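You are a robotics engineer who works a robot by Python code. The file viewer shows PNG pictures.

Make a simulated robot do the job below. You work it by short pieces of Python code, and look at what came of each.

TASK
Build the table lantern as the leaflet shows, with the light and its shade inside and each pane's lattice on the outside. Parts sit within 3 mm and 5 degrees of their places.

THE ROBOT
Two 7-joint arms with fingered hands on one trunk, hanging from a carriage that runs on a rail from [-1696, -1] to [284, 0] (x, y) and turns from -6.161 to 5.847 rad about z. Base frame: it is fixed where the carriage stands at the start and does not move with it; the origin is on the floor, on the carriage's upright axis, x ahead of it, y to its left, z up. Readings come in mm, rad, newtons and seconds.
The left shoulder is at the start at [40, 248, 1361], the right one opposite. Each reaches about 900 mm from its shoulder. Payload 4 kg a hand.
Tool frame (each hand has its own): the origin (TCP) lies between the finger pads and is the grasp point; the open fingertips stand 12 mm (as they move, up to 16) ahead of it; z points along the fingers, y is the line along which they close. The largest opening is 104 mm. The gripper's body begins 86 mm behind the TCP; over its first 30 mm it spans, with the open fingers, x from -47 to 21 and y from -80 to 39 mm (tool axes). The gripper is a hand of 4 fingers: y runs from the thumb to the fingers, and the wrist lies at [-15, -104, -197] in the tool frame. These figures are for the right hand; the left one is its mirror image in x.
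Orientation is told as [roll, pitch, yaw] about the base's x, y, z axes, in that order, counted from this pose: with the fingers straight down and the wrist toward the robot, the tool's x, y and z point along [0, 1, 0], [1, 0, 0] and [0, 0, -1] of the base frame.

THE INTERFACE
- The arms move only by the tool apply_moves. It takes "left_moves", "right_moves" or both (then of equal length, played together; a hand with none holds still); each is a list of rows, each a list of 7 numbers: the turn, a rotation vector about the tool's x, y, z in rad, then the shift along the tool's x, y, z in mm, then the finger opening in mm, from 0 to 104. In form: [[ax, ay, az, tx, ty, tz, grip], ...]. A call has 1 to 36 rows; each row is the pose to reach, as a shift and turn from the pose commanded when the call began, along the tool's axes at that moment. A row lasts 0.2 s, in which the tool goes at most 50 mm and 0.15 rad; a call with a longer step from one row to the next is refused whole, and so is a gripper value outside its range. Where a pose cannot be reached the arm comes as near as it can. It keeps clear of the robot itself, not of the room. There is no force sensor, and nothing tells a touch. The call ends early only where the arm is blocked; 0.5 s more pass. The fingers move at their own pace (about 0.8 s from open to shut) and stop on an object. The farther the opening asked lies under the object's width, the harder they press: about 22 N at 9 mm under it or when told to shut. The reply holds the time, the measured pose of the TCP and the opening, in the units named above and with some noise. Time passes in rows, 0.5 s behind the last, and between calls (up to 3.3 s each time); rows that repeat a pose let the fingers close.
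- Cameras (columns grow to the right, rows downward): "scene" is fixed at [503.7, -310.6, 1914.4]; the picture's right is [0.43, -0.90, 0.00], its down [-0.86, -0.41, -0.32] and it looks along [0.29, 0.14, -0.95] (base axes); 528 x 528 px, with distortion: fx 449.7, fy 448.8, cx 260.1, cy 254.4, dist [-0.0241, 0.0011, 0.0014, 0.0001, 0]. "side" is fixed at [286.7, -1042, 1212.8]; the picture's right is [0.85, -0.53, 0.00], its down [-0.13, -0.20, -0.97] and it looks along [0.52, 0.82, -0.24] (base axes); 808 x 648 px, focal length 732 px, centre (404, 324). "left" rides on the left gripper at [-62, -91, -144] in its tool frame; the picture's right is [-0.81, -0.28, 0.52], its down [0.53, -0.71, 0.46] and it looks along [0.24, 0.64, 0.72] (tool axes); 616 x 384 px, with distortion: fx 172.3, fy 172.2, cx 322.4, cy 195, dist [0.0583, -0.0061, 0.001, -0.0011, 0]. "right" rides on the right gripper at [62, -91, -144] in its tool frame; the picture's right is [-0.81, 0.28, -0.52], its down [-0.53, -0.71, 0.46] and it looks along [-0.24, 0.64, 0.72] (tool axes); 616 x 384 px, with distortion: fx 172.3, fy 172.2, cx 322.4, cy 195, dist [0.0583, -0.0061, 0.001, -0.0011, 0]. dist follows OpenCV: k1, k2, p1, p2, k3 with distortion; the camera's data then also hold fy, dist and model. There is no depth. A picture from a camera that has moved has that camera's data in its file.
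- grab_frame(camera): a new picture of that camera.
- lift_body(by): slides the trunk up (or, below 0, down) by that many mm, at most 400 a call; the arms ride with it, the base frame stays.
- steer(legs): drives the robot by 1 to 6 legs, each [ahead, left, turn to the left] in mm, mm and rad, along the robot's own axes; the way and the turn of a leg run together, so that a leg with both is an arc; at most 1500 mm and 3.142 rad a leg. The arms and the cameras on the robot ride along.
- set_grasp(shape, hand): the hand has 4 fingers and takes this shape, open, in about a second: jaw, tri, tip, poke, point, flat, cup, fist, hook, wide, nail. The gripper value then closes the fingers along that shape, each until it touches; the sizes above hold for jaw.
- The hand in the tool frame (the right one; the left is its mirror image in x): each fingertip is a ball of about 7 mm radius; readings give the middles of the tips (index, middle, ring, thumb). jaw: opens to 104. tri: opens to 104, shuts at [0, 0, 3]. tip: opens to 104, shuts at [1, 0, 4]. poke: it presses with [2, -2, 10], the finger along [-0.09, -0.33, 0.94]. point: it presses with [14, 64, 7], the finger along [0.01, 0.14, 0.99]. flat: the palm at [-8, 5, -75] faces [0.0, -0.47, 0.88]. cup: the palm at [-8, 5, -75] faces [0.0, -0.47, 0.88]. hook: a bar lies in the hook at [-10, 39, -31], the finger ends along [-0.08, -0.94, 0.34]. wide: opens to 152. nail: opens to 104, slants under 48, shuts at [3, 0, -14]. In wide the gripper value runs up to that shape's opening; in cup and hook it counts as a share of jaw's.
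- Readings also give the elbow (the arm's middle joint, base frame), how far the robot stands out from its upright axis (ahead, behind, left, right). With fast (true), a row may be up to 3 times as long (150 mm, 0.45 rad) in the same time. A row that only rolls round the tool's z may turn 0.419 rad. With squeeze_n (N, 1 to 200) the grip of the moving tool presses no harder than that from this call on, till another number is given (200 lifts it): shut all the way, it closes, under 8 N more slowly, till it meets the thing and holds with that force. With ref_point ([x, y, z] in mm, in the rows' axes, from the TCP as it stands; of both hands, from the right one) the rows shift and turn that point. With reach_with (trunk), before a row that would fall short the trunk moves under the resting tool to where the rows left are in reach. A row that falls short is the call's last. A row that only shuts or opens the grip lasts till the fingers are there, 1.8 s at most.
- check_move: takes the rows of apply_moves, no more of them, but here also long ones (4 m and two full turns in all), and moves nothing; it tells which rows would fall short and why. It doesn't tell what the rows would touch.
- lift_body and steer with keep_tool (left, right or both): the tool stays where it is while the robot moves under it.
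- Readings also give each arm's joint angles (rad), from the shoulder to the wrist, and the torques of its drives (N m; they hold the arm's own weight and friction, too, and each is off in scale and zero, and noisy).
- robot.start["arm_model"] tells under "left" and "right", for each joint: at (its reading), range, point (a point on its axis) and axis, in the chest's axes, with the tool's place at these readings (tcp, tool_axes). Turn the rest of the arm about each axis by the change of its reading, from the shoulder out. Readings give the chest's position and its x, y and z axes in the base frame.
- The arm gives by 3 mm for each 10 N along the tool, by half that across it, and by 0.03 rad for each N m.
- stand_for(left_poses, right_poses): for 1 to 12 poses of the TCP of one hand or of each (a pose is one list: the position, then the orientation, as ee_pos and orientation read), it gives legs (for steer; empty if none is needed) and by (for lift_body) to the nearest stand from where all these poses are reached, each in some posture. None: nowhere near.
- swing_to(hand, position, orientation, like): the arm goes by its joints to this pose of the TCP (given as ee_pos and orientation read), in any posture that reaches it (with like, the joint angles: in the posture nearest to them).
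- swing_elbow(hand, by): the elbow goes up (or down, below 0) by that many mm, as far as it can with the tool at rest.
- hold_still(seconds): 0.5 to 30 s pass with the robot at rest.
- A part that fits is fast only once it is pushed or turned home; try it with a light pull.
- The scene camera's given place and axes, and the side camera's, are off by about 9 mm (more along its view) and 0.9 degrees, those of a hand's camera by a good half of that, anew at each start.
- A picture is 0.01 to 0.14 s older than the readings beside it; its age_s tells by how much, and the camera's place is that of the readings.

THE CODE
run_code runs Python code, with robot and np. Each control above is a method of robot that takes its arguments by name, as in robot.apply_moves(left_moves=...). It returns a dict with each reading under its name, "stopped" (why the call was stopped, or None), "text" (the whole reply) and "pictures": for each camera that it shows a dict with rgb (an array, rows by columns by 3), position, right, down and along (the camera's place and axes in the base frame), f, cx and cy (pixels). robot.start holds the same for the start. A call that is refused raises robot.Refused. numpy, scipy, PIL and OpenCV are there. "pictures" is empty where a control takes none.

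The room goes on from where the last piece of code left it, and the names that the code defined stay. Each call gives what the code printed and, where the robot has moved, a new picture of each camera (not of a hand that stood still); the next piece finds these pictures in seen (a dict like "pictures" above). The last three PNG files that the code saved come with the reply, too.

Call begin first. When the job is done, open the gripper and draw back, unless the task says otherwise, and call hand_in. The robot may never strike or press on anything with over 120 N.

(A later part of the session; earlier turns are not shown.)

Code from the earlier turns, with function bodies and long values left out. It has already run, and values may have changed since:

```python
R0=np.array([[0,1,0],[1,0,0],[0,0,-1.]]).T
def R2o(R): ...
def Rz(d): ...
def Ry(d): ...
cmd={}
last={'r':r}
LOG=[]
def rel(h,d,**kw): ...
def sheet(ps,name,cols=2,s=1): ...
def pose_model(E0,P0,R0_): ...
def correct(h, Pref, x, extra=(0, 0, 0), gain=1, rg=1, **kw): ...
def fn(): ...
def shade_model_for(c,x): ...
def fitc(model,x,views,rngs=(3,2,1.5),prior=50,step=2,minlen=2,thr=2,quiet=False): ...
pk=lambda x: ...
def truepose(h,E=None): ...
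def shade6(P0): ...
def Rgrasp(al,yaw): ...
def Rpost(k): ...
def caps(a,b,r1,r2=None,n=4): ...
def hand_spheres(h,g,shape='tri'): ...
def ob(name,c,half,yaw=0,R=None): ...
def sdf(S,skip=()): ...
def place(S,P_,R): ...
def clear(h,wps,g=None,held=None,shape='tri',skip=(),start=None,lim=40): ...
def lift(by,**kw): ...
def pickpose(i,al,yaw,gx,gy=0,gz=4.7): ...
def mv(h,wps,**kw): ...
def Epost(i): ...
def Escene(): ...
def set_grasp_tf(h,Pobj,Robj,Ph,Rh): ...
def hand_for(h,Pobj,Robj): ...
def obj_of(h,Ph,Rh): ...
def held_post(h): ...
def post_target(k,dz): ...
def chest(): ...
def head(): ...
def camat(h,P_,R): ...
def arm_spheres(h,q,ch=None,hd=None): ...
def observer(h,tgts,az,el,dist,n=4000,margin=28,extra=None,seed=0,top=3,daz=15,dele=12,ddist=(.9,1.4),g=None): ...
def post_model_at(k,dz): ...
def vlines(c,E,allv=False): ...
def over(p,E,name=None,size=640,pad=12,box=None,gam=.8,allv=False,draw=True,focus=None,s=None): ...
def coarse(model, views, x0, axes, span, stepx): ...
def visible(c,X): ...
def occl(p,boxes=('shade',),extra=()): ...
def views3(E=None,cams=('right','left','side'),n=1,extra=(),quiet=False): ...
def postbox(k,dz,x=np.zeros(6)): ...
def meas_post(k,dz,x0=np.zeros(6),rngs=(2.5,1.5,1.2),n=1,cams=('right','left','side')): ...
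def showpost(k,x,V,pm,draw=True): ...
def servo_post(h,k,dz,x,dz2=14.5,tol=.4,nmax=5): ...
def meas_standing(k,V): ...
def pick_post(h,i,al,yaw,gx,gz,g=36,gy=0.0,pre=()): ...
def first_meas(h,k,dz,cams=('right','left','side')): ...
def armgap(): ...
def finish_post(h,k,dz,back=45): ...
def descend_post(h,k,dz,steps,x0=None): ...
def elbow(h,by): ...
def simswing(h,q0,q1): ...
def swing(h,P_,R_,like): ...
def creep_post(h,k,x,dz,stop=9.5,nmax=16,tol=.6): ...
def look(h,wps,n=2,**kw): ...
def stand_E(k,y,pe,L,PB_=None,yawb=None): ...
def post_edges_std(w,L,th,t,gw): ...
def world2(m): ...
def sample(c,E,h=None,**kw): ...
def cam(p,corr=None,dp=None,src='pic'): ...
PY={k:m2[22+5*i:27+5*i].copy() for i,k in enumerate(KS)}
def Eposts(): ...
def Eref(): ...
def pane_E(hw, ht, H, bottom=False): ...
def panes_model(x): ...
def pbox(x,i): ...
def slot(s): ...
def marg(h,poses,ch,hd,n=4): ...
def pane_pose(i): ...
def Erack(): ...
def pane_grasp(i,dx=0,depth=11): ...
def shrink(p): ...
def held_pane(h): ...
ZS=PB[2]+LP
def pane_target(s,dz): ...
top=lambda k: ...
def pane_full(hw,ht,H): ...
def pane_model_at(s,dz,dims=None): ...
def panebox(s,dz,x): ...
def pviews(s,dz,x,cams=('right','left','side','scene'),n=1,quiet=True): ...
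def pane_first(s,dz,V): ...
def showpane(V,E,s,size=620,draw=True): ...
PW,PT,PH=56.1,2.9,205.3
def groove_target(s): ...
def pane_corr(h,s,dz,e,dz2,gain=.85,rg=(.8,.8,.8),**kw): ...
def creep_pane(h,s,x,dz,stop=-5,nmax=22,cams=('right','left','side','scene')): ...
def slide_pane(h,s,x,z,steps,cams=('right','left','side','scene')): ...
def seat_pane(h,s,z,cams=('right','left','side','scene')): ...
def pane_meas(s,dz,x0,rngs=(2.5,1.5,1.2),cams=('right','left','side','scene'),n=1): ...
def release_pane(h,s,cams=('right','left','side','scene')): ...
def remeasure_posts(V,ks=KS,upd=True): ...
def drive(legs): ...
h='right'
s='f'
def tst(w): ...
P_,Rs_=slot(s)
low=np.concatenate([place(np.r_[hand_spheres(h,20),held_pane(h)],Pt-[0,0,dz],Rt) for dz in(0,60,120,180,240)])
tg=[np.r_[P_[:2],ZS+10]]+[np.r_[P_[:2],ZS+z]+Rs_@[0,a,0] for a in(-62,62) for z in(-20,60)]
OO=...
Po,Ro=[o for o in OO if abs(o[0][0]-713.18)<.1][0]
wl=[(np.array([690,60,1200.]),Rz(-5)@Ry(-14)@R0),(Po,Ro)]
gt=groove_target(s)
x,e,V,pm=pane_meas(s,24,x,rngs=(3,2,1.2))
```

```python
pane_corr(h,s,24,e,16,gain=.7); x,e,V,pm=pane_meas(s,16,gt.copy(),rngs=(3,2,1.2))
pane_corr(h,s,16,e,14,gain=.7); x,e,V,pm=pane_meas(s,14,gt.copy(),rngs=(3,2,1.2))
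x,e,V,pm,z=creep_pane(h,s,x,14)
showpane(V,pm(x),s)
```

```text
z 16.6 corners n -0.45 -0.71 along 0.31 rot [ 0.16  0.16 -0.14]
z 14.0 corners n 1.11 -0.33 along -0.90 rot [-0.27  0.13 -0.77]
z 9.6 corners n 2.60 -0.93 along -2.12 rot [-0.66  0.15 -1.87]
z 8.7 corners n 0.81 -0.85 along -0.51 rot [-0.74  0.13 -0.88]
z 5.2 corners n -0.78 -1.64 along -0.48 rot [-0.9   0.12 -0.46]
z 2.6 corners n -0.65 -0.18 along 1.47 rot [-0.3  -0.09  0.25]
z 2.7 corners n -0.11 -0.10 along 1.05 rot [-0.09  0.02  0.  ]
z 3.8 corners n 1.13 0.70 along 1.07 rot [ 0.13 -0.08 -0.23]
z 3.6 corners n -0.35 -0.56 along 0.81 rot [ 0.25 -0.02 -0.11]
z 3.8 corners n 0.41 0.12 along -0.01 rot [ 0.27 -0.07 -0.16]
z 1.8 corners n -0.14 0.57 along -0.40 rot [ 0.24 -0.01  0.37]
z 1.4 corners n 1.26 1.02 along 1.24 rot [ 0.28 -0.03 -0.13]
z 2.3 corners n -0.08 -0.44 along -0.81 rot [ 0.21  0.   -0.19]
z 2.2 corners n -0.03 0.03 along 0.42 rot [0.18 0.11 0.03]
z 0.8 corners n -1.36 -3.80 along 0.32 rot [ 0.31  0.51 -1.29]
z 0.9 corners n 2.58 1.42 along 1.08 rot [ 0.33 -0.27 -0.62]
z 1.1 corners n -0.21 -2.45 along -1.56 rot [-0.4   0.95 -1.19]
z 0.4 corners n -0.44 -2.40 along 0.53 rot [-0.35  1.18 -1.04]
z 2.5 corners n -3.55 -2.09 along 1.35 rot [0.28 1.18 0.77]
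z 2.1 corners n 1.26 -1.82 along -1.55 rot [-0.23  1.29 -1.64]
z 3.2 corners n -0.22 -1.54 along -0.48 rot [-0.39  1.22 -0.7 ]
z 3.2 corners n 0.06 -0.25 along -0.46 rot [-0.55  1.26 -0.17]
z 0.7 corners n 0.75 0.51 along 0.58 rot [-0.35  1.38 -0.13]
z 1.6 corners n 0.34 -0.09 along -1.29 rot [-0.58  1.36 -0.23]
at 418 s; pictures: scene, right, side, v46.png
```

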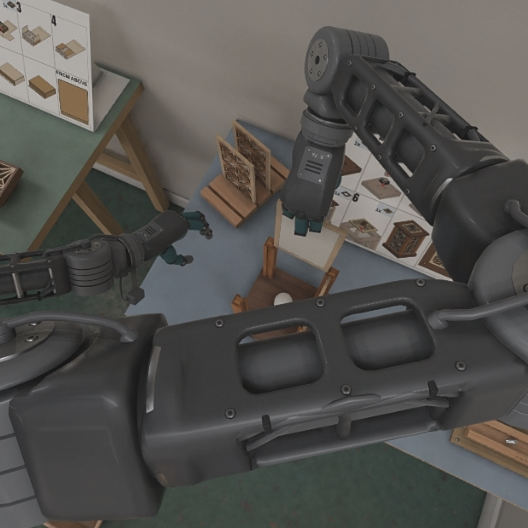

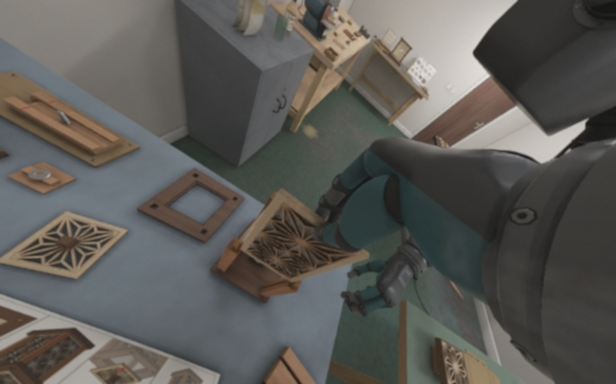

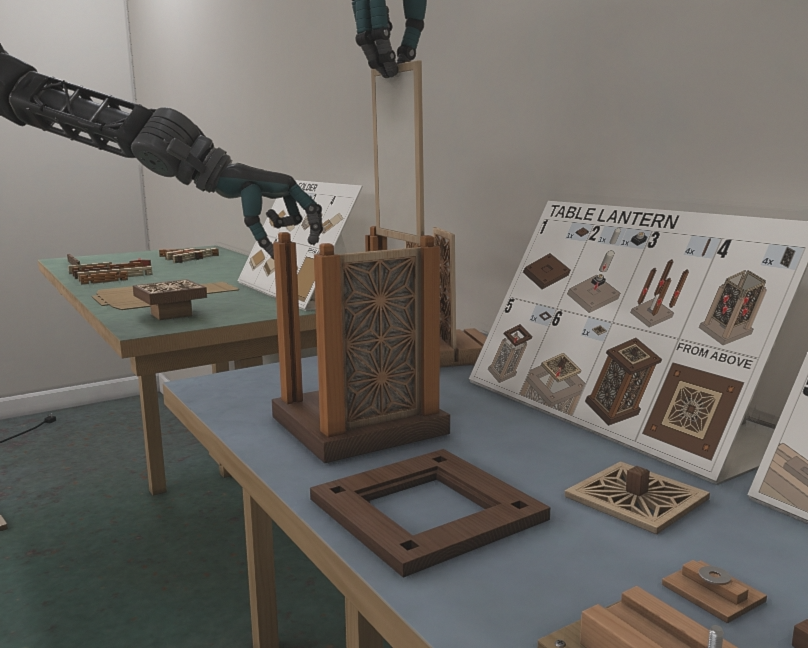

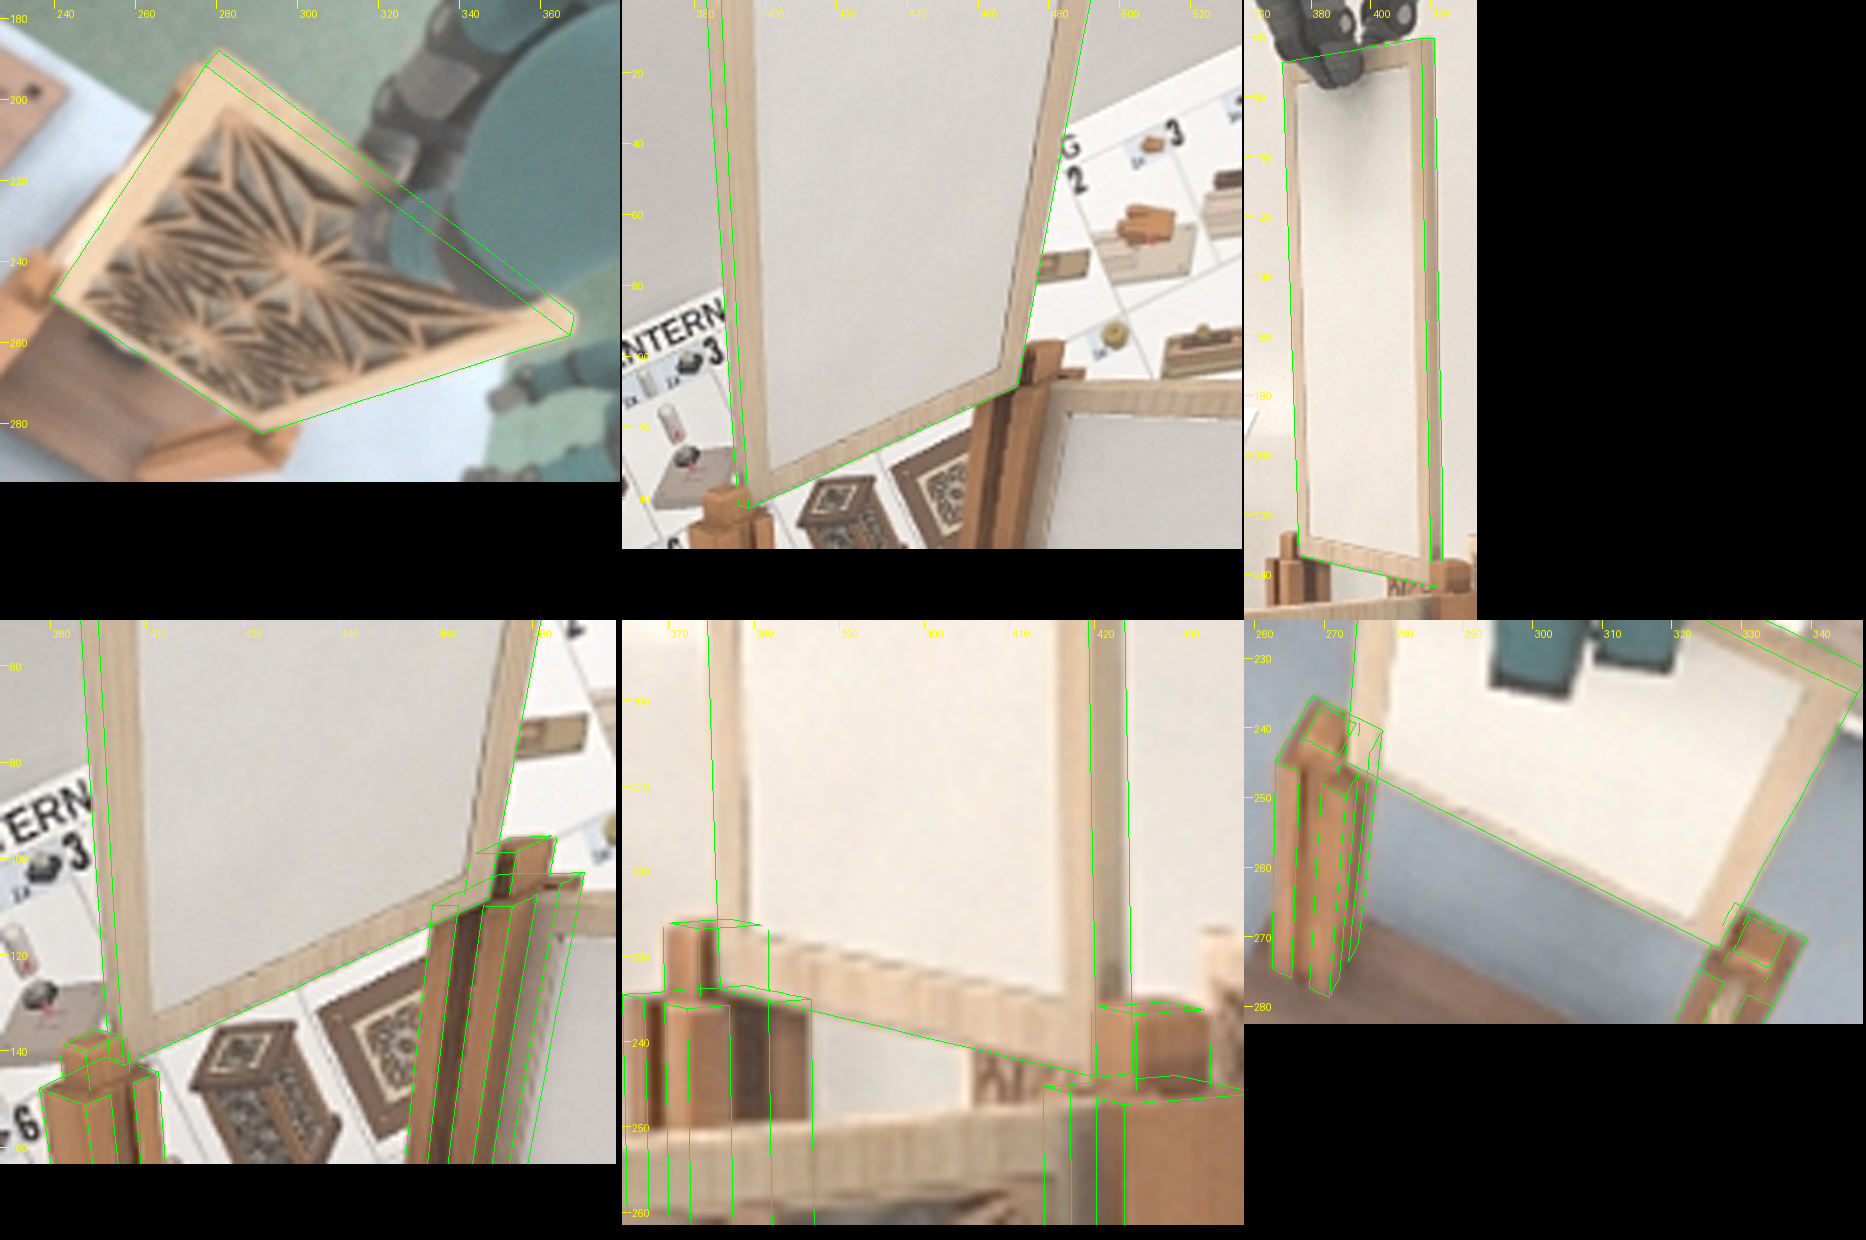

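```python
for l in LOG[-27:]:
    print(l[1][0],np.degrees(R2o(l[1][1])),'e',l[2],l[3],'q',np.array(l[5]))
rel(h,[0,0,4],v=2,hold=2)
x,e,V,pm=pane_meas(s,z+4,np.r_[x[:2],0,x[3:]],rngs=(3,2,1.2)); z=z+4+x[2]
print(chest())
```

```text
[ 768.43 -271.   1326.25] [ -0.08  -0.27 177.55] e [-0.83 -0.    2.65] [ 0.09 -0.05 -0.33] q [ 0.66  1.74 -0.97  1.85  2.06 -1.72 -2.41]
[ 713.18  -74.01 1074.2 ] [-17.3  -18.06  -9.38] e [-0.38 -2.89 -0.1 ] [-0.09  0.14  0.17] q [ 0.58 -0.14 -1.63  1.13 -0.23 -0.48  1.37]
[ 767.89 -273.32 1318.34] [  0.83  -0.22 178.11] e [0.71 0.12 2.76] [-0.09  0.01 -0.27] q [ 0.65  1.73 -0.97  1.84  2.04 -1.72 -2.41]
[ 767.41 -272.8  1310.66] [  0.71  -0.23 178.55] e [ 0.89 -0.4   3.04] [-0.15 -0.05 -0.13] q [ 0.64  1.72 -0.98  1.84  2.02 -1.71 -2.42]
[ 767.45 -273.03 1308.12] [  0.58  -0.36 178.66] e [-1.45  0.33  3.08] [-0.06 -0.13  0.1 ] q [ 0.64  1.71 -0.98  1.84  2.02 -1.71 -2.43]
[ 767.61 -273.46 1304.62] [  0.58  -0.36 179.12] e [-1.81  0.46  2.98] [-0.11 -0.13  0.1 ] q [ 0.63  1.71 -0.99  1.84  2.01 -1.7  -2.44]
[ 768.19 -275.   1304.62] [   0.58   -0.36 -179.75] e [-1.69 -0.6   0.88] [ 0.   -0.01 -0.04] q [ 0.63  1.71 -0.99  1.84  2.   -1.71 -2.45]
[ 768.2  -275.25 1301.12] [   0.58   -0.36 -179.22] e [-0.3  -0.75  1.88] [-0.11 -0.01 -0.17] q [ 0.62  1.7  -0.99  1.83  2.   -1.71 -2.46]
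[ 767.66 -275.46 1298.29] [   0.58   -0.36 -178.95] e [0.64 0.26 1.21] [-0.11 -0.07  0.13] q [ 0.62  1.7  -0.99  1.83  1.99 -1.71 -2.47]
[ 767.41 -274.41 1298.29] [   0.58   -0.36 -179.1 ] e [0.79 1.21 1.01] [ 0.06 -0.07 -0.06] q [ 0.62  1.7  -0.99  1.83  1.99 -1.7  -2.46]
[ 767.37 -273.67 1298.29] [   0.58   -0.36 -179.1 ] e [-1.27  0.17  3.01] [ 0.12 -0.07 -0.23] q [ 0.62  1.7  -0.99  1.83  1.99 -1.7  -2.46]
[ 768.04 -272.95 1298.29] [   0.58   -0.36 -178.97] e [0.56 0.45 1.91] [ 0.12 -0.07 -0.37] q [ 0.62  1.69 -0.99  1.83  1.99 -1.7  -2.46]
[ 767.75 -272.37 1298.29] [   0.58   -0.36 -178.97] e [-0.75  0.87  2.51] [ 0.12 -0.07 -0.37] q [ 0.62  1.69 -0.99  1.83  1.99 -1.7  -2.45]
[ 767.87 -272.39 1296.99] [   0.58   -0.36 -178.87] e [-1.27  0.09  1.31] [ 0.06 -0.01  0.11] q [ 0.62  1.69 -0.99  1.83  1.98 -1.71 -2.46]
[ 768.01 -272.66 1296.99] [   0.58   -0.36 -179.1 ] e [-1.31 -1.24  2.11] [ 0.   -0.01 -0.3 ] q [ 0.62  1.7  -0.99  1.83  1.99 -1.7  -2.46]
[ 768.84 -271.83 1296.99] [   0.58   -0.36 -179.02] e [-1.34 -0.17  3.71] [ 0.   -0.01 -0.37] q [ 0.62  1.69 -0.99  1.83  1.99 -1.7  -2.45]
[ 768.63 -272.39 1296.99] [   0.58   -0.36 -178.91] e [-2.23 -0.41  2.21] [-0.05 -0.01  0.09] q [ 0.62  1.69 -0.99  1.83  1.99 -1.7  -2.46]
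[ 768.64 -272.2  1295.69] [   0.58   -0.36 -178.91] e [-0.54 -1.1   2.11] [-0.05 -0.01  0.09] q [ 0.62  1.69 -0.99  1.83  1.98 -1.71 -2.46]
[ 766.84 -271.96 1296.21] [   0.58   -0.36 -178.13] e [-1.94 -0.64  1.79] [ 0.01 -0.07 -0.23] q [ 0.62  1.69 -0.99  1.84  1.98 -1.7  -2.46]
[ 768.26 -271.27 1296.61] [   0.58   -0.36 -177.76] e [-1.46 -1.43  3.29] [-0.05 -0.07  0.03] q [ 0.62  1.69 -0.98  1.83  1.98 -1.71 -2.47]
[ 767.28 -272.36 1296.8 ] [   0.58   -0.36 -177.05] e [-0.58 -1.14  2.7 ] [-0.05 -0.07 -0.28] q [ 0.62  1.69 -0.99  1.84  1.97 -1.71 -2.48]
[ 766.3  -272.   1297.75] [   0.58   -0.36 -176.42] e [ 0.   -0.8   2.15] [ 0.07 -0.07  0.01] q [ 0.62  1.69 -0.98  1.84  1.97 -1.72 -2.48]
[ 764.38 -270.92 1297.75] [   0.58   -0.36 -176.89] e [-0.08 -0.28  2.25] [ 0.01 -0.07 -0.15] q [ 0.62  1.69 -0.99  1.85  1.98 -1.71 -2.47]
[ 764.14 -272.1  1297.75] [   0.58   -0.36 -175.91] e [-0.24 -1.8   3.05] [ 0.    0.04 -0.1 ] q [ 0.62  1.69 -0.98  1.85  1.97 -1.72 -2.48]
[ 763.51 -272.46 1297.75] [   0.58   -0.36 -175.49] e [-1.51 -1.84  2.35] [ 0.01 -0.07 -0.01] q [ 0.62  1.7  -0.99  1.86  1.97 -1.72 -2.49]
[ 763.46 -272.67 1296.45] [   0.58   -0.36 -175.39] e [-1.46 -0.23  2.85] [-0.17  0.09 -0.22] q [ 0.62  1.7  -0.99  1.86  1.96 -1.71 -2.49]
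[ 763.92 -272.29 1297.06] [   0.58   -0.36 -175.31] e [-1.22 -0.71  1.54] [ 0.07 -0.12 -0.3 ] q [ 0.62  1.69 -0.99  1.86  1.96 -1.71 -2.49]
right at [ 763.92 -272.29 1301.06] err [-1.12  1.09  1.34] [ 0.07 -0.12 -0.19] open 0.9 q [ 0.62  1.7  -0.98  1.86  1.97 -1.72 -2.48]
z 5.5 corners n 0.01 -0.66 along -1.74 rot [-0.62  1.56 -0.36]
[ 259.9   -0.3 1603.3]
at 418 s; pictures: scene, right, side
```

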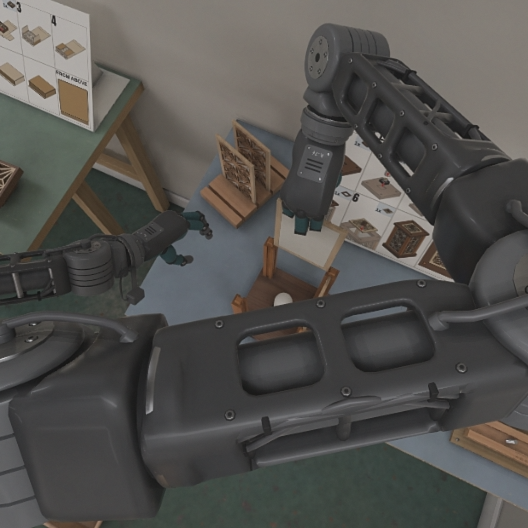

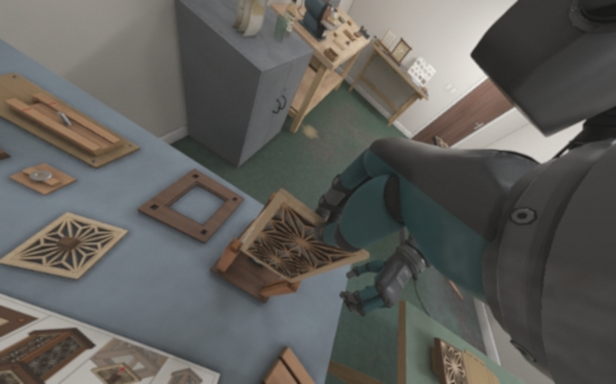

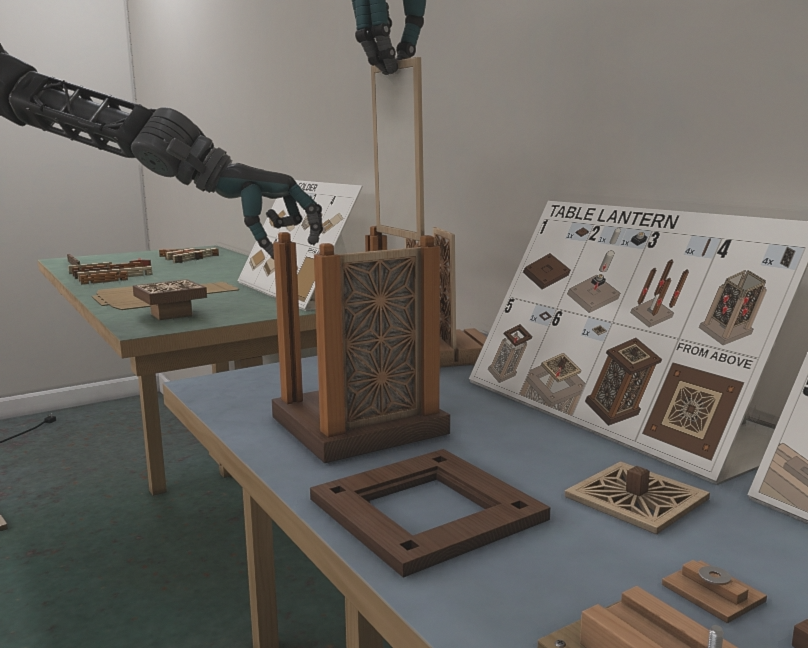

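```python
for i in range(3):
    r=robot.hold_still(seconds=1); last['r']=r
    x,e,V,pm=pane_meas(s,z,np.r_[x[:2],0,x[3:]],rngs=(3,2,1.2)); z+=x[2]; print(r['right_opening'])
e[2]=0
pane_corr(h,s,z,e,z+.5,gain=.8,rg=(.8,.9,.6)); x,e,V,pm=pane_meas(s,z+.5,gt.copy(),rngs=(3,2,1.2)); z+=.5+x[2]
for i in range(2):
    rel(h,[0,0,0],hold=2,quiet=True)
    x,e,V,pm=pane_meas(s,z,np.r_[x[:2],0,x[3:]],rngs=(3,2,1.2)); z+=x[2]; print(last['r']['right_opening'])
top=[np.r_[P_[:2],ZS+z+PH]+[a,b,c] for a in(-25,25) for b in(-25,25) for c in(-25,40)]
sheet([over(p,pm(x),size=620,focus=top,draw=False) for p in (V[0],V[2],V[3])],fn(),cols=3)
```

```text
z 5.5 corners n 0.08 -0.61 along -1.97 rot [-0.71  1.56 -0.37]
0.9
z 5.4 corners n 0.06 -0.61 along -1.98 rot [-0.71  1.58 -0.35]
0.9
z 5.4 corners n 0.10 -0.59 along -1.91 rot [-0.69  1.55 -0.37]
0.9
z 6.6 corners n -1.43 -1.03 along 1.65 rot [0.28 0.56 0.21]
z 6.2 corners n -3.99 -1.94 along 1.80 rot [0.21 1.15 1.09]
2.3
z 6.2 corners n -3.97 -2.03 along 1.83 rot [0.22 1.16 1.03]
2.1
at 424 s; pictures: scene, right, side, v47.png
```

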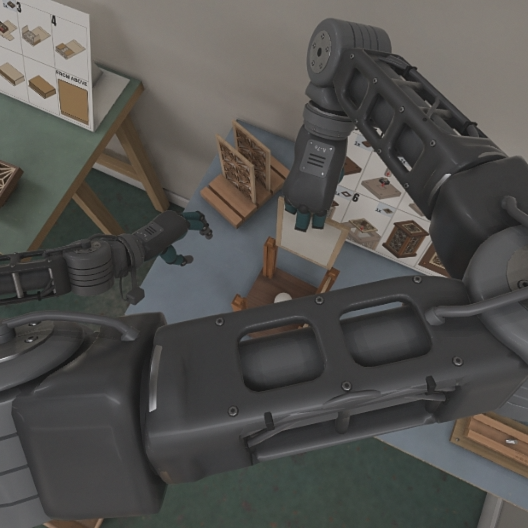

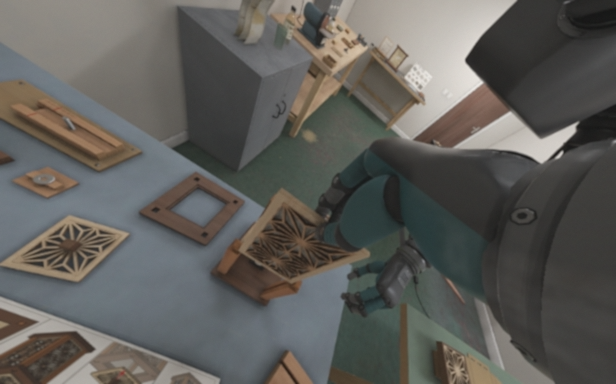

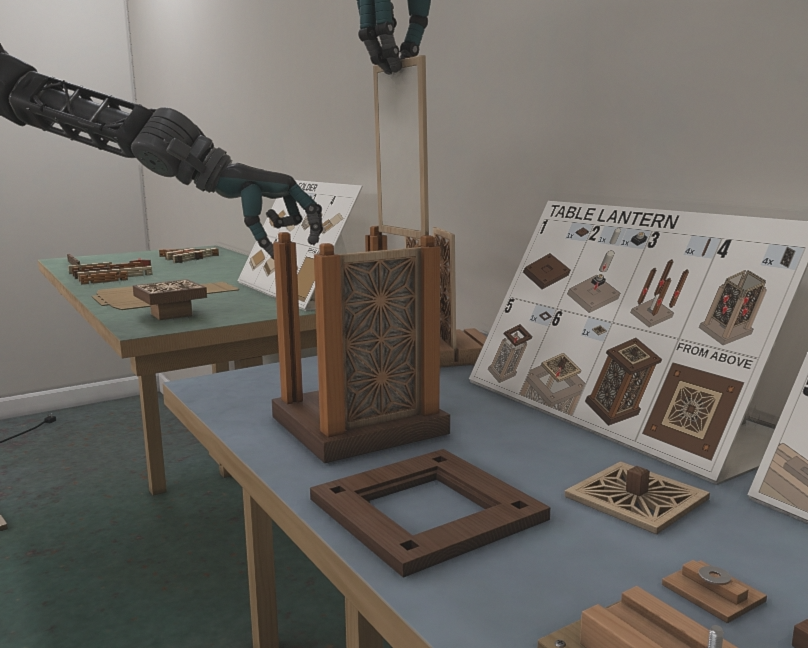

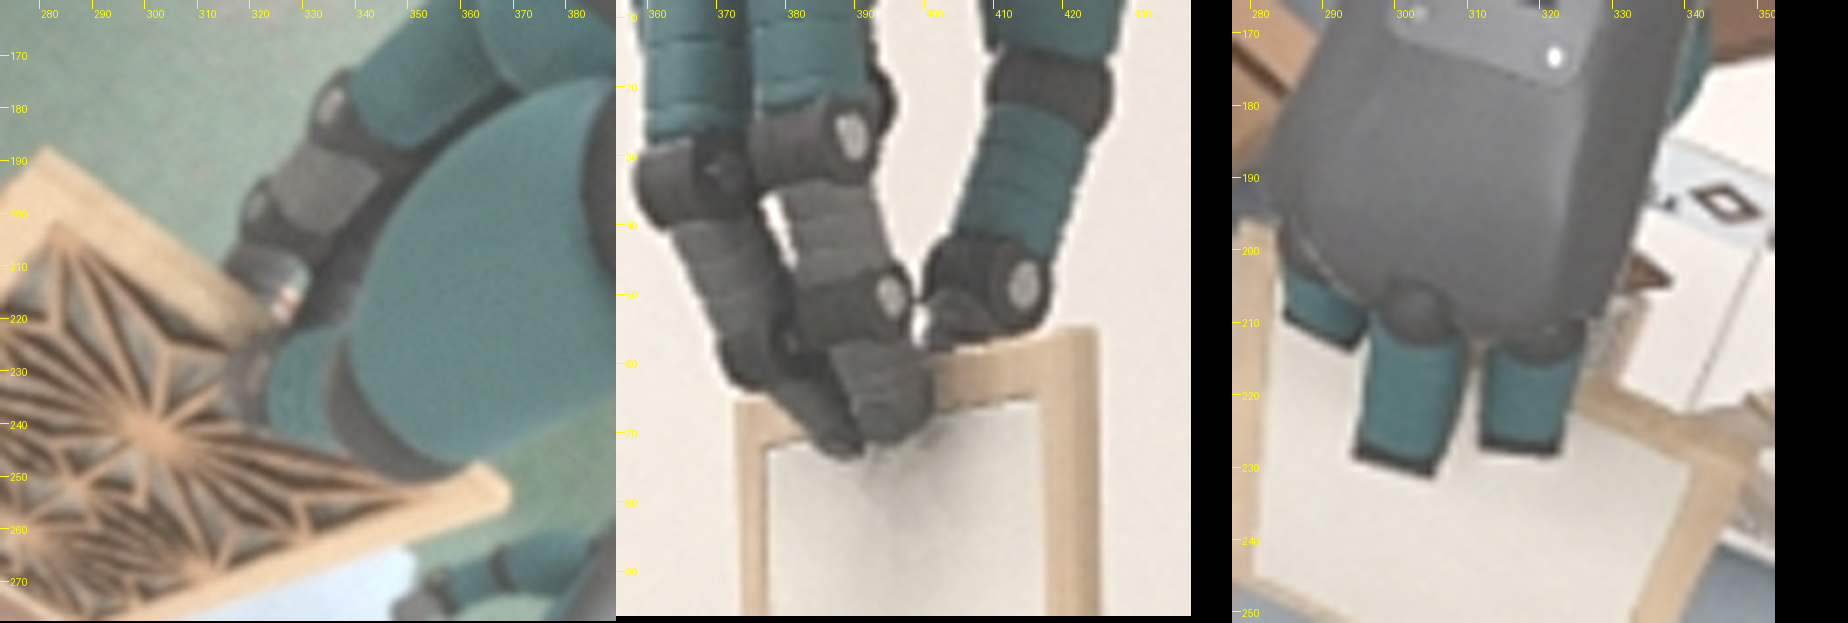

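```python
print([k for k in last['r'].keys()])
for i in range(5):
    r=rel(h,[0,0,0],hold=3,quiet=True)
    x,e,V,pm=pane_meas(s,z,np.r_[x[:2],0,x[3:]],rngs=(3,2,1.2)); z+=x[2]
    print('   ',r['right_opening'],[r[k] for k in r if k.startswith('right') and 'tip' in k])
```

```text
['stopped', 'text', 'time_s', 'left_ee_pos', 'left_orientation', 'left_opening', 'left_shape', 'left_fingertips', 'left_joint angles', 'left_joint torques', 'left_elbow', 'right_ee_pos', 'right_orientation', 'right_opening', 'right_shape', 'right_fingertips', 'right_joint angles', 'right_joint torques', 'right_elbow', "right joints allow a turn about the tool's z of", 'trunk travel left (down, up)', 'robot x, y, heading', 'stands out', 'chest position', 'chest axes', 'pictures']
z 6.2 corners n -3.97 -2.02 along 1.83 rot [0.23 1.15 1.04]
    2.1 [[[8.9, 6.7, 2.6], [-8.7, 5.1, 3.3], [-24.9, -4.4, -66.2], [-0.1, -10.1, 3.4]]]
z 6.2 corners n -3.97 -2.02 along 1.87 rot [0.24 1.16 1.04]
    2.1 [[[8.9, 6.7, 2.6], [-8.7, 5.1, 3.3], [-24.9, -4.4, -66.2], [-0.1, -10.1, 3.4]]]
z 6.2 corners n -3.01 -2.57 along 1.87 rot [0.2  1.04 0.23]
    1.8 [[[9.3, 7.7, 4.7], [-8.7, 5.1, 3.3], [-24.9, -4.4, -66.2], [-0.1, -10.1, 3.4]]]
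z 6.2 corners n -2.98 -2.54 along 1.89 rot [0.19 1.04 0.23]
    1.8 [[[9.3, 7.7, 4.7], [-8.7, 5.1, 3.3], [-24.9, -4.4, -66.2], [-0.1, -10.1, 3.4]]]
z 6.3 corners n -2.96 -2.41 along 1.88 rot [0.2  1.01 0.29]
    1.7 [[[9.3, 7.7, 4.7], [-8.7, 5.1, 3.3], [-24.9, -4.4, -66.2], [-0.1, -10.1, 3.4]]]
at 429 s; pictures: scene, side
```

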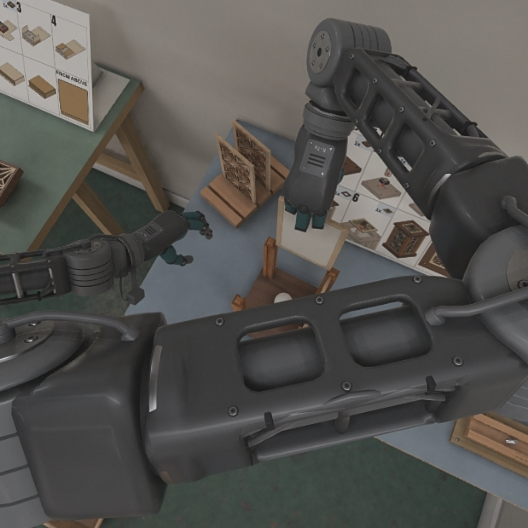

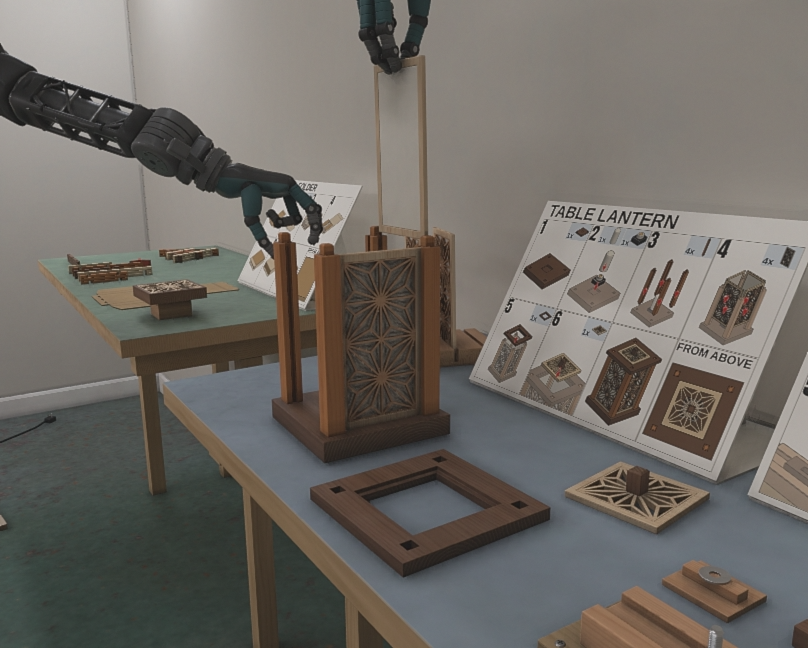

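```python
def creep2(h,s,x,z,nmax=14,cams=('right','left','side','scene')):
    gt=groove_target(s); e=x-gt
    for i in range(nmax):
        n=abs(e[0])+54*abs(np.radians(e[5])); a=abs(e[1]); ee=e.copy(); ee[2]=0
        if n<.5 and a<.8 and z<3.6:
            rel(h,[0,0,-(z+2.5)],v=3,hold=1,quiet=True)
            x,e,V,pm=pane_meas(s,-1.5,np.r_[x[:2],0,x[3:]],rngs=(3,2,1.2),cams=cams); z=-1.5+x[2]
            if z<-1.2: print('in'); x[2]=0; return x,V,pm,z,True
            print('miss'); rel(h,[0,0,4.5],v=3,hold=1,quiet=True); z2=2; x0=np.r_[x[:2],0,x[3:]]
        else:
            z2=2.3 if (z<11 or (a<1.2 and n<2.5)) else max(z-3,13.5); z2=max(z2,z-4)
            big=np.abs(e[3:5]).max()>.6
            pane_corr(h,s,z,ee,z2,gain=.8 if max(n,a)>1.2 else .6,rg=(.7*big,.7*big,.7 if abs(e[5])>.12 else 0),v=2,hold=2); x0=gt+ee*[.3,.3,0,1-.7*big,1-.7*big,.4]
        x,e,V,pm=pane_meas(s,z2,x0,rngs=(3.5,2,1.2),cams=cams); z=z2+x[2]; print('      ',last['r'][h+'_opening'],last['r'][h+'_fingertips'][0:2])
    x[2]=0; return x,V,pm,z,False
x[2]=0
x,V,pm,z,ok=creep2(h,s,x,z)
showpane(V,pane_model_at(s,z)(x),s)
```

```text
z 2.0 corners n 0.17 1.36 along 1.01 rot [0.49 0.06 0.63]
       1.8 [[9.3, 6.9, 3.2], [-8.7, 5.1, 3.3]]
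z 2.6 corners n -0.01 0.16 along 0.83 rot [ 0.62 -0.02  0.09]
       1.8 [[9.3, 6.9, 3.2], [-8.7, 5.1, 3.3]]
z 1.8 corners n 0.37 0.52 along 0.71 rot [ 0.21 -0.17  0.08]
       1.8 [[9.3, 6.9, 3.2], [-8.7, 5.1, 3.3]]
z 1.8 corners n 0.69 0.69 along 0.26 rot [ 0.12 -0.2   0.  ]
       1.8 [[9.3, 6.9, 3.2], [-8.7, 5.1, 3.3]]
z 3.6 corners n -0.78 -0.60 along -0.34 rot [ 0.13 -0.19  0.1 ]
       1.8 [[9.3, 6.9, 3.2], [-8.7, 5.1, 3.3]]
z 2.2 corners n -0.17 -0.05 along -1.38 rot [ 0.13 -0.17  0.06]
       1.8 [[9.3, 6.9, 3.2], [-8.7, 5.1, 3.3]]
z 1.8 corners n 0.35 0.50 along 0.14 rot [ 0.22 -0.22  0.08]
       1.8 [[9.3, 6.9, 3.2], [-8.7, 5.1, 3.3]]
z -1.1 corners n -0.20 -0.05 along 0.37 rot [-0.04 -0.13  0.08]
miss
z 3.1 corners n -0.15 -0.03 along 0.97 rot [ 0.1  -0.2   0.06]
       1.8 [[9.3, 6.9, 3.2], [-8.7, 5.1, 3.3]]
z 1.6 corners n -0.14 -0.09 along 0.87 rot [ 0.07 -0.2   0.03]
       1.8 [[9.3, 6.9, 3.2], [-8.7, 5.1, 3.3]]
z 2.3 corners n 0.51 0.55 along -0.09 rot [ 0.09 -0.21  0.02]
       1.8 [[9.3, 6.9, 3.2], [-8.7, 5.1, 3.3]]
z 2.4 corners n 0.17 0.37 along 0.20 rot [ 0.13 -0.22  0.1 ]
       1.8 [[9.3, 6.9, 3.2], [-8.7, 5.1, 3.3]]
z -2.3 corners n -0.62 -0.34 along -0.36 rot [ 0.13 -0.21  0.15]
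in
at 438 s; pictures: scene, right, side, v48.png
```

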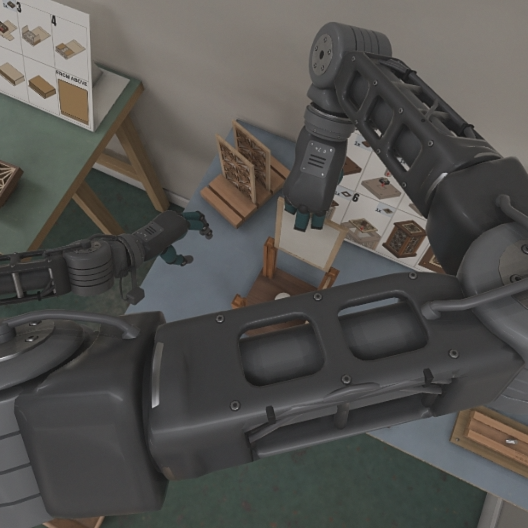

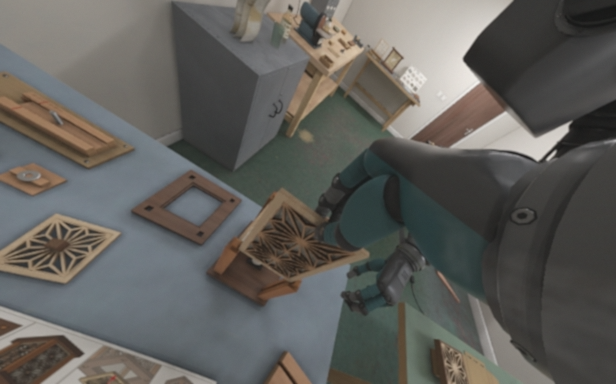

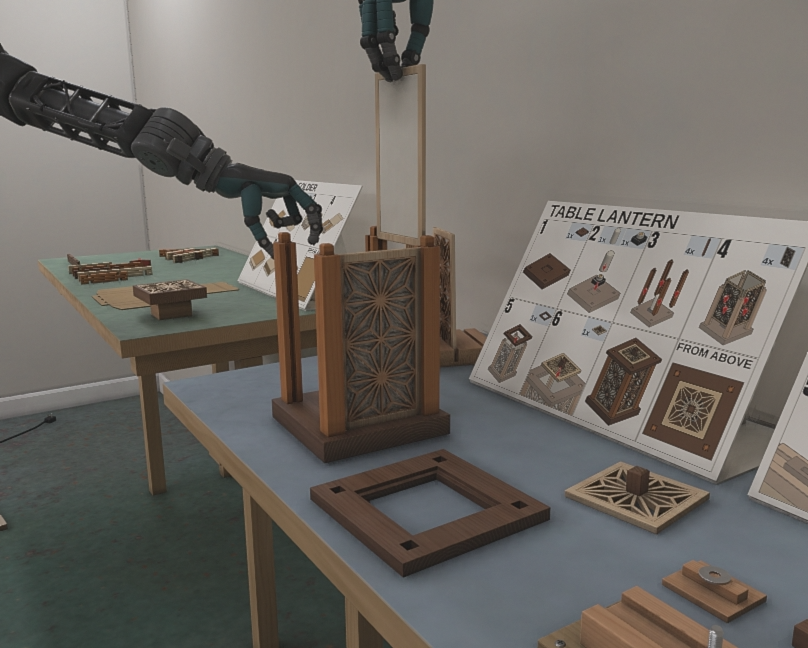

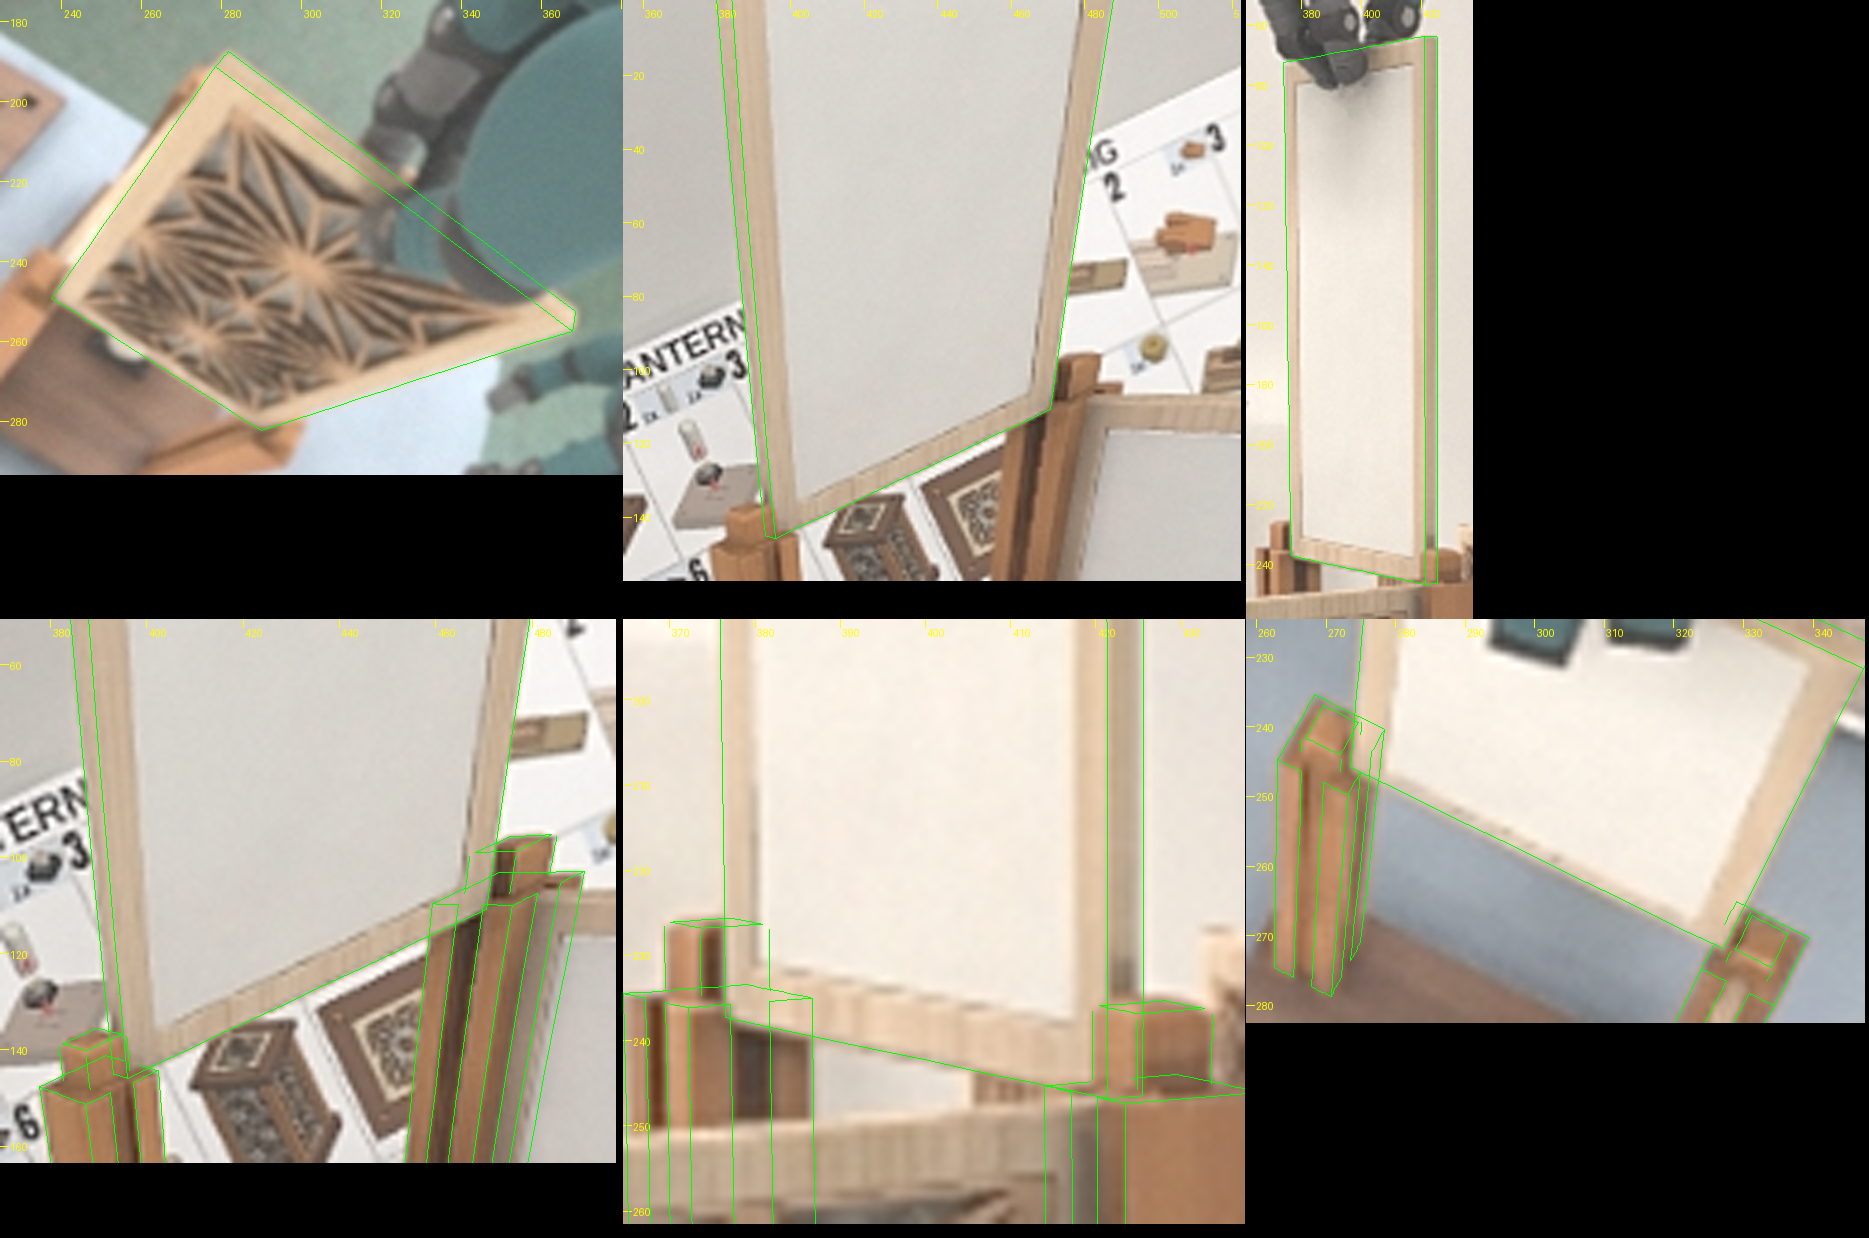

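```python
x,V,pm,z=slide_pane(h,s,x,z,[4,8,15,20,25,30,30,30,25])
print(z); showpane(V,pm(x),s)
```

```text
z -6.5 corners n -0.49 -0.22 along -0.20 rot [ 0.18 -0.2   0.15]
    top n,along -1.09 -0.85 lag -0.2 err [1.18 0.3  2.1 ] tq [6.28, 12.63, 8.29, -0.29]
z -14.3 corners n 0.02 0.09 along -0.30 rot [0.08 0.06 0.04]
    top n,along 0.27 -0.58 lag 0.2 err [-1.25  0.08  2.2 ] tq [6.21, 13.29, 8.06, -0.2]
z -28.9 corners n 0.42 -2.57 along -0.36 rot [-0.28  0.22 -1.59]
    top n,along -0.30 0.65 lag 0.4 err [-0.1  -0.46  2.2 ] tq [7.05, 13.45, 8.17, 0.34]
z -47.1 corners n 0.66 0.84 along -1.90 rot [-0.47  0.07  0.1 ]
    top n,along 1.01 -0.23 lag 1.8 err [ 1.16 -1.46  1.3 ] tq [6.8, 13.23, 7.93, 0.42]
z -74.0 corners n -3.07 -0.77 along -3.31 rot [-0.68  0.52  1.22]
    top n,along -0.05 -0.89 lag -1.9 err [-1.54 -0.    1.2 ] tq [6.83, 13.21, 7.51, 0.38]
z -105.0 corners n -1.87 -0.55 along 0.27 rot [0.1  0.34 0.7 ]
    top n,along 0.00 -0.07 lag -1.1 err [-0.19 -1.27  1.2 ] tq [7.26, 14.06, 7.57, 0.36]
z -135.5 corners n -1.71 -0.26 along 0.80 rot [0.38 0.24 0.77]
    top n,along -0.11 -0.57 lag -0.5 err [-1.39 -1.33  0.7 ] tq [7.24, 13.91, 7.21, 0.85]
z -164.9 corners n -0.68 0.02 along -0.01 rot [ 0.01 -0.05  0.37]
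    top n,along -0.52 -0.04 lag 0.6 err [-0.61 -1.19  1.2 ] tq [7.09, 14.11, 6.84, 0.44]
z -186.8 corners n -0.40 0.08 along 0.00 rot [-0.03 -0.13  0.25]
    top n,along -0.61 0.10 lag 3.2 err [-0.09 -2.28  3.9 ] tq [7.27, 12.2, 6.01, 0.13]
-186.78359067300661
at 452 s; pictures: scene, right, side, v49.png
```

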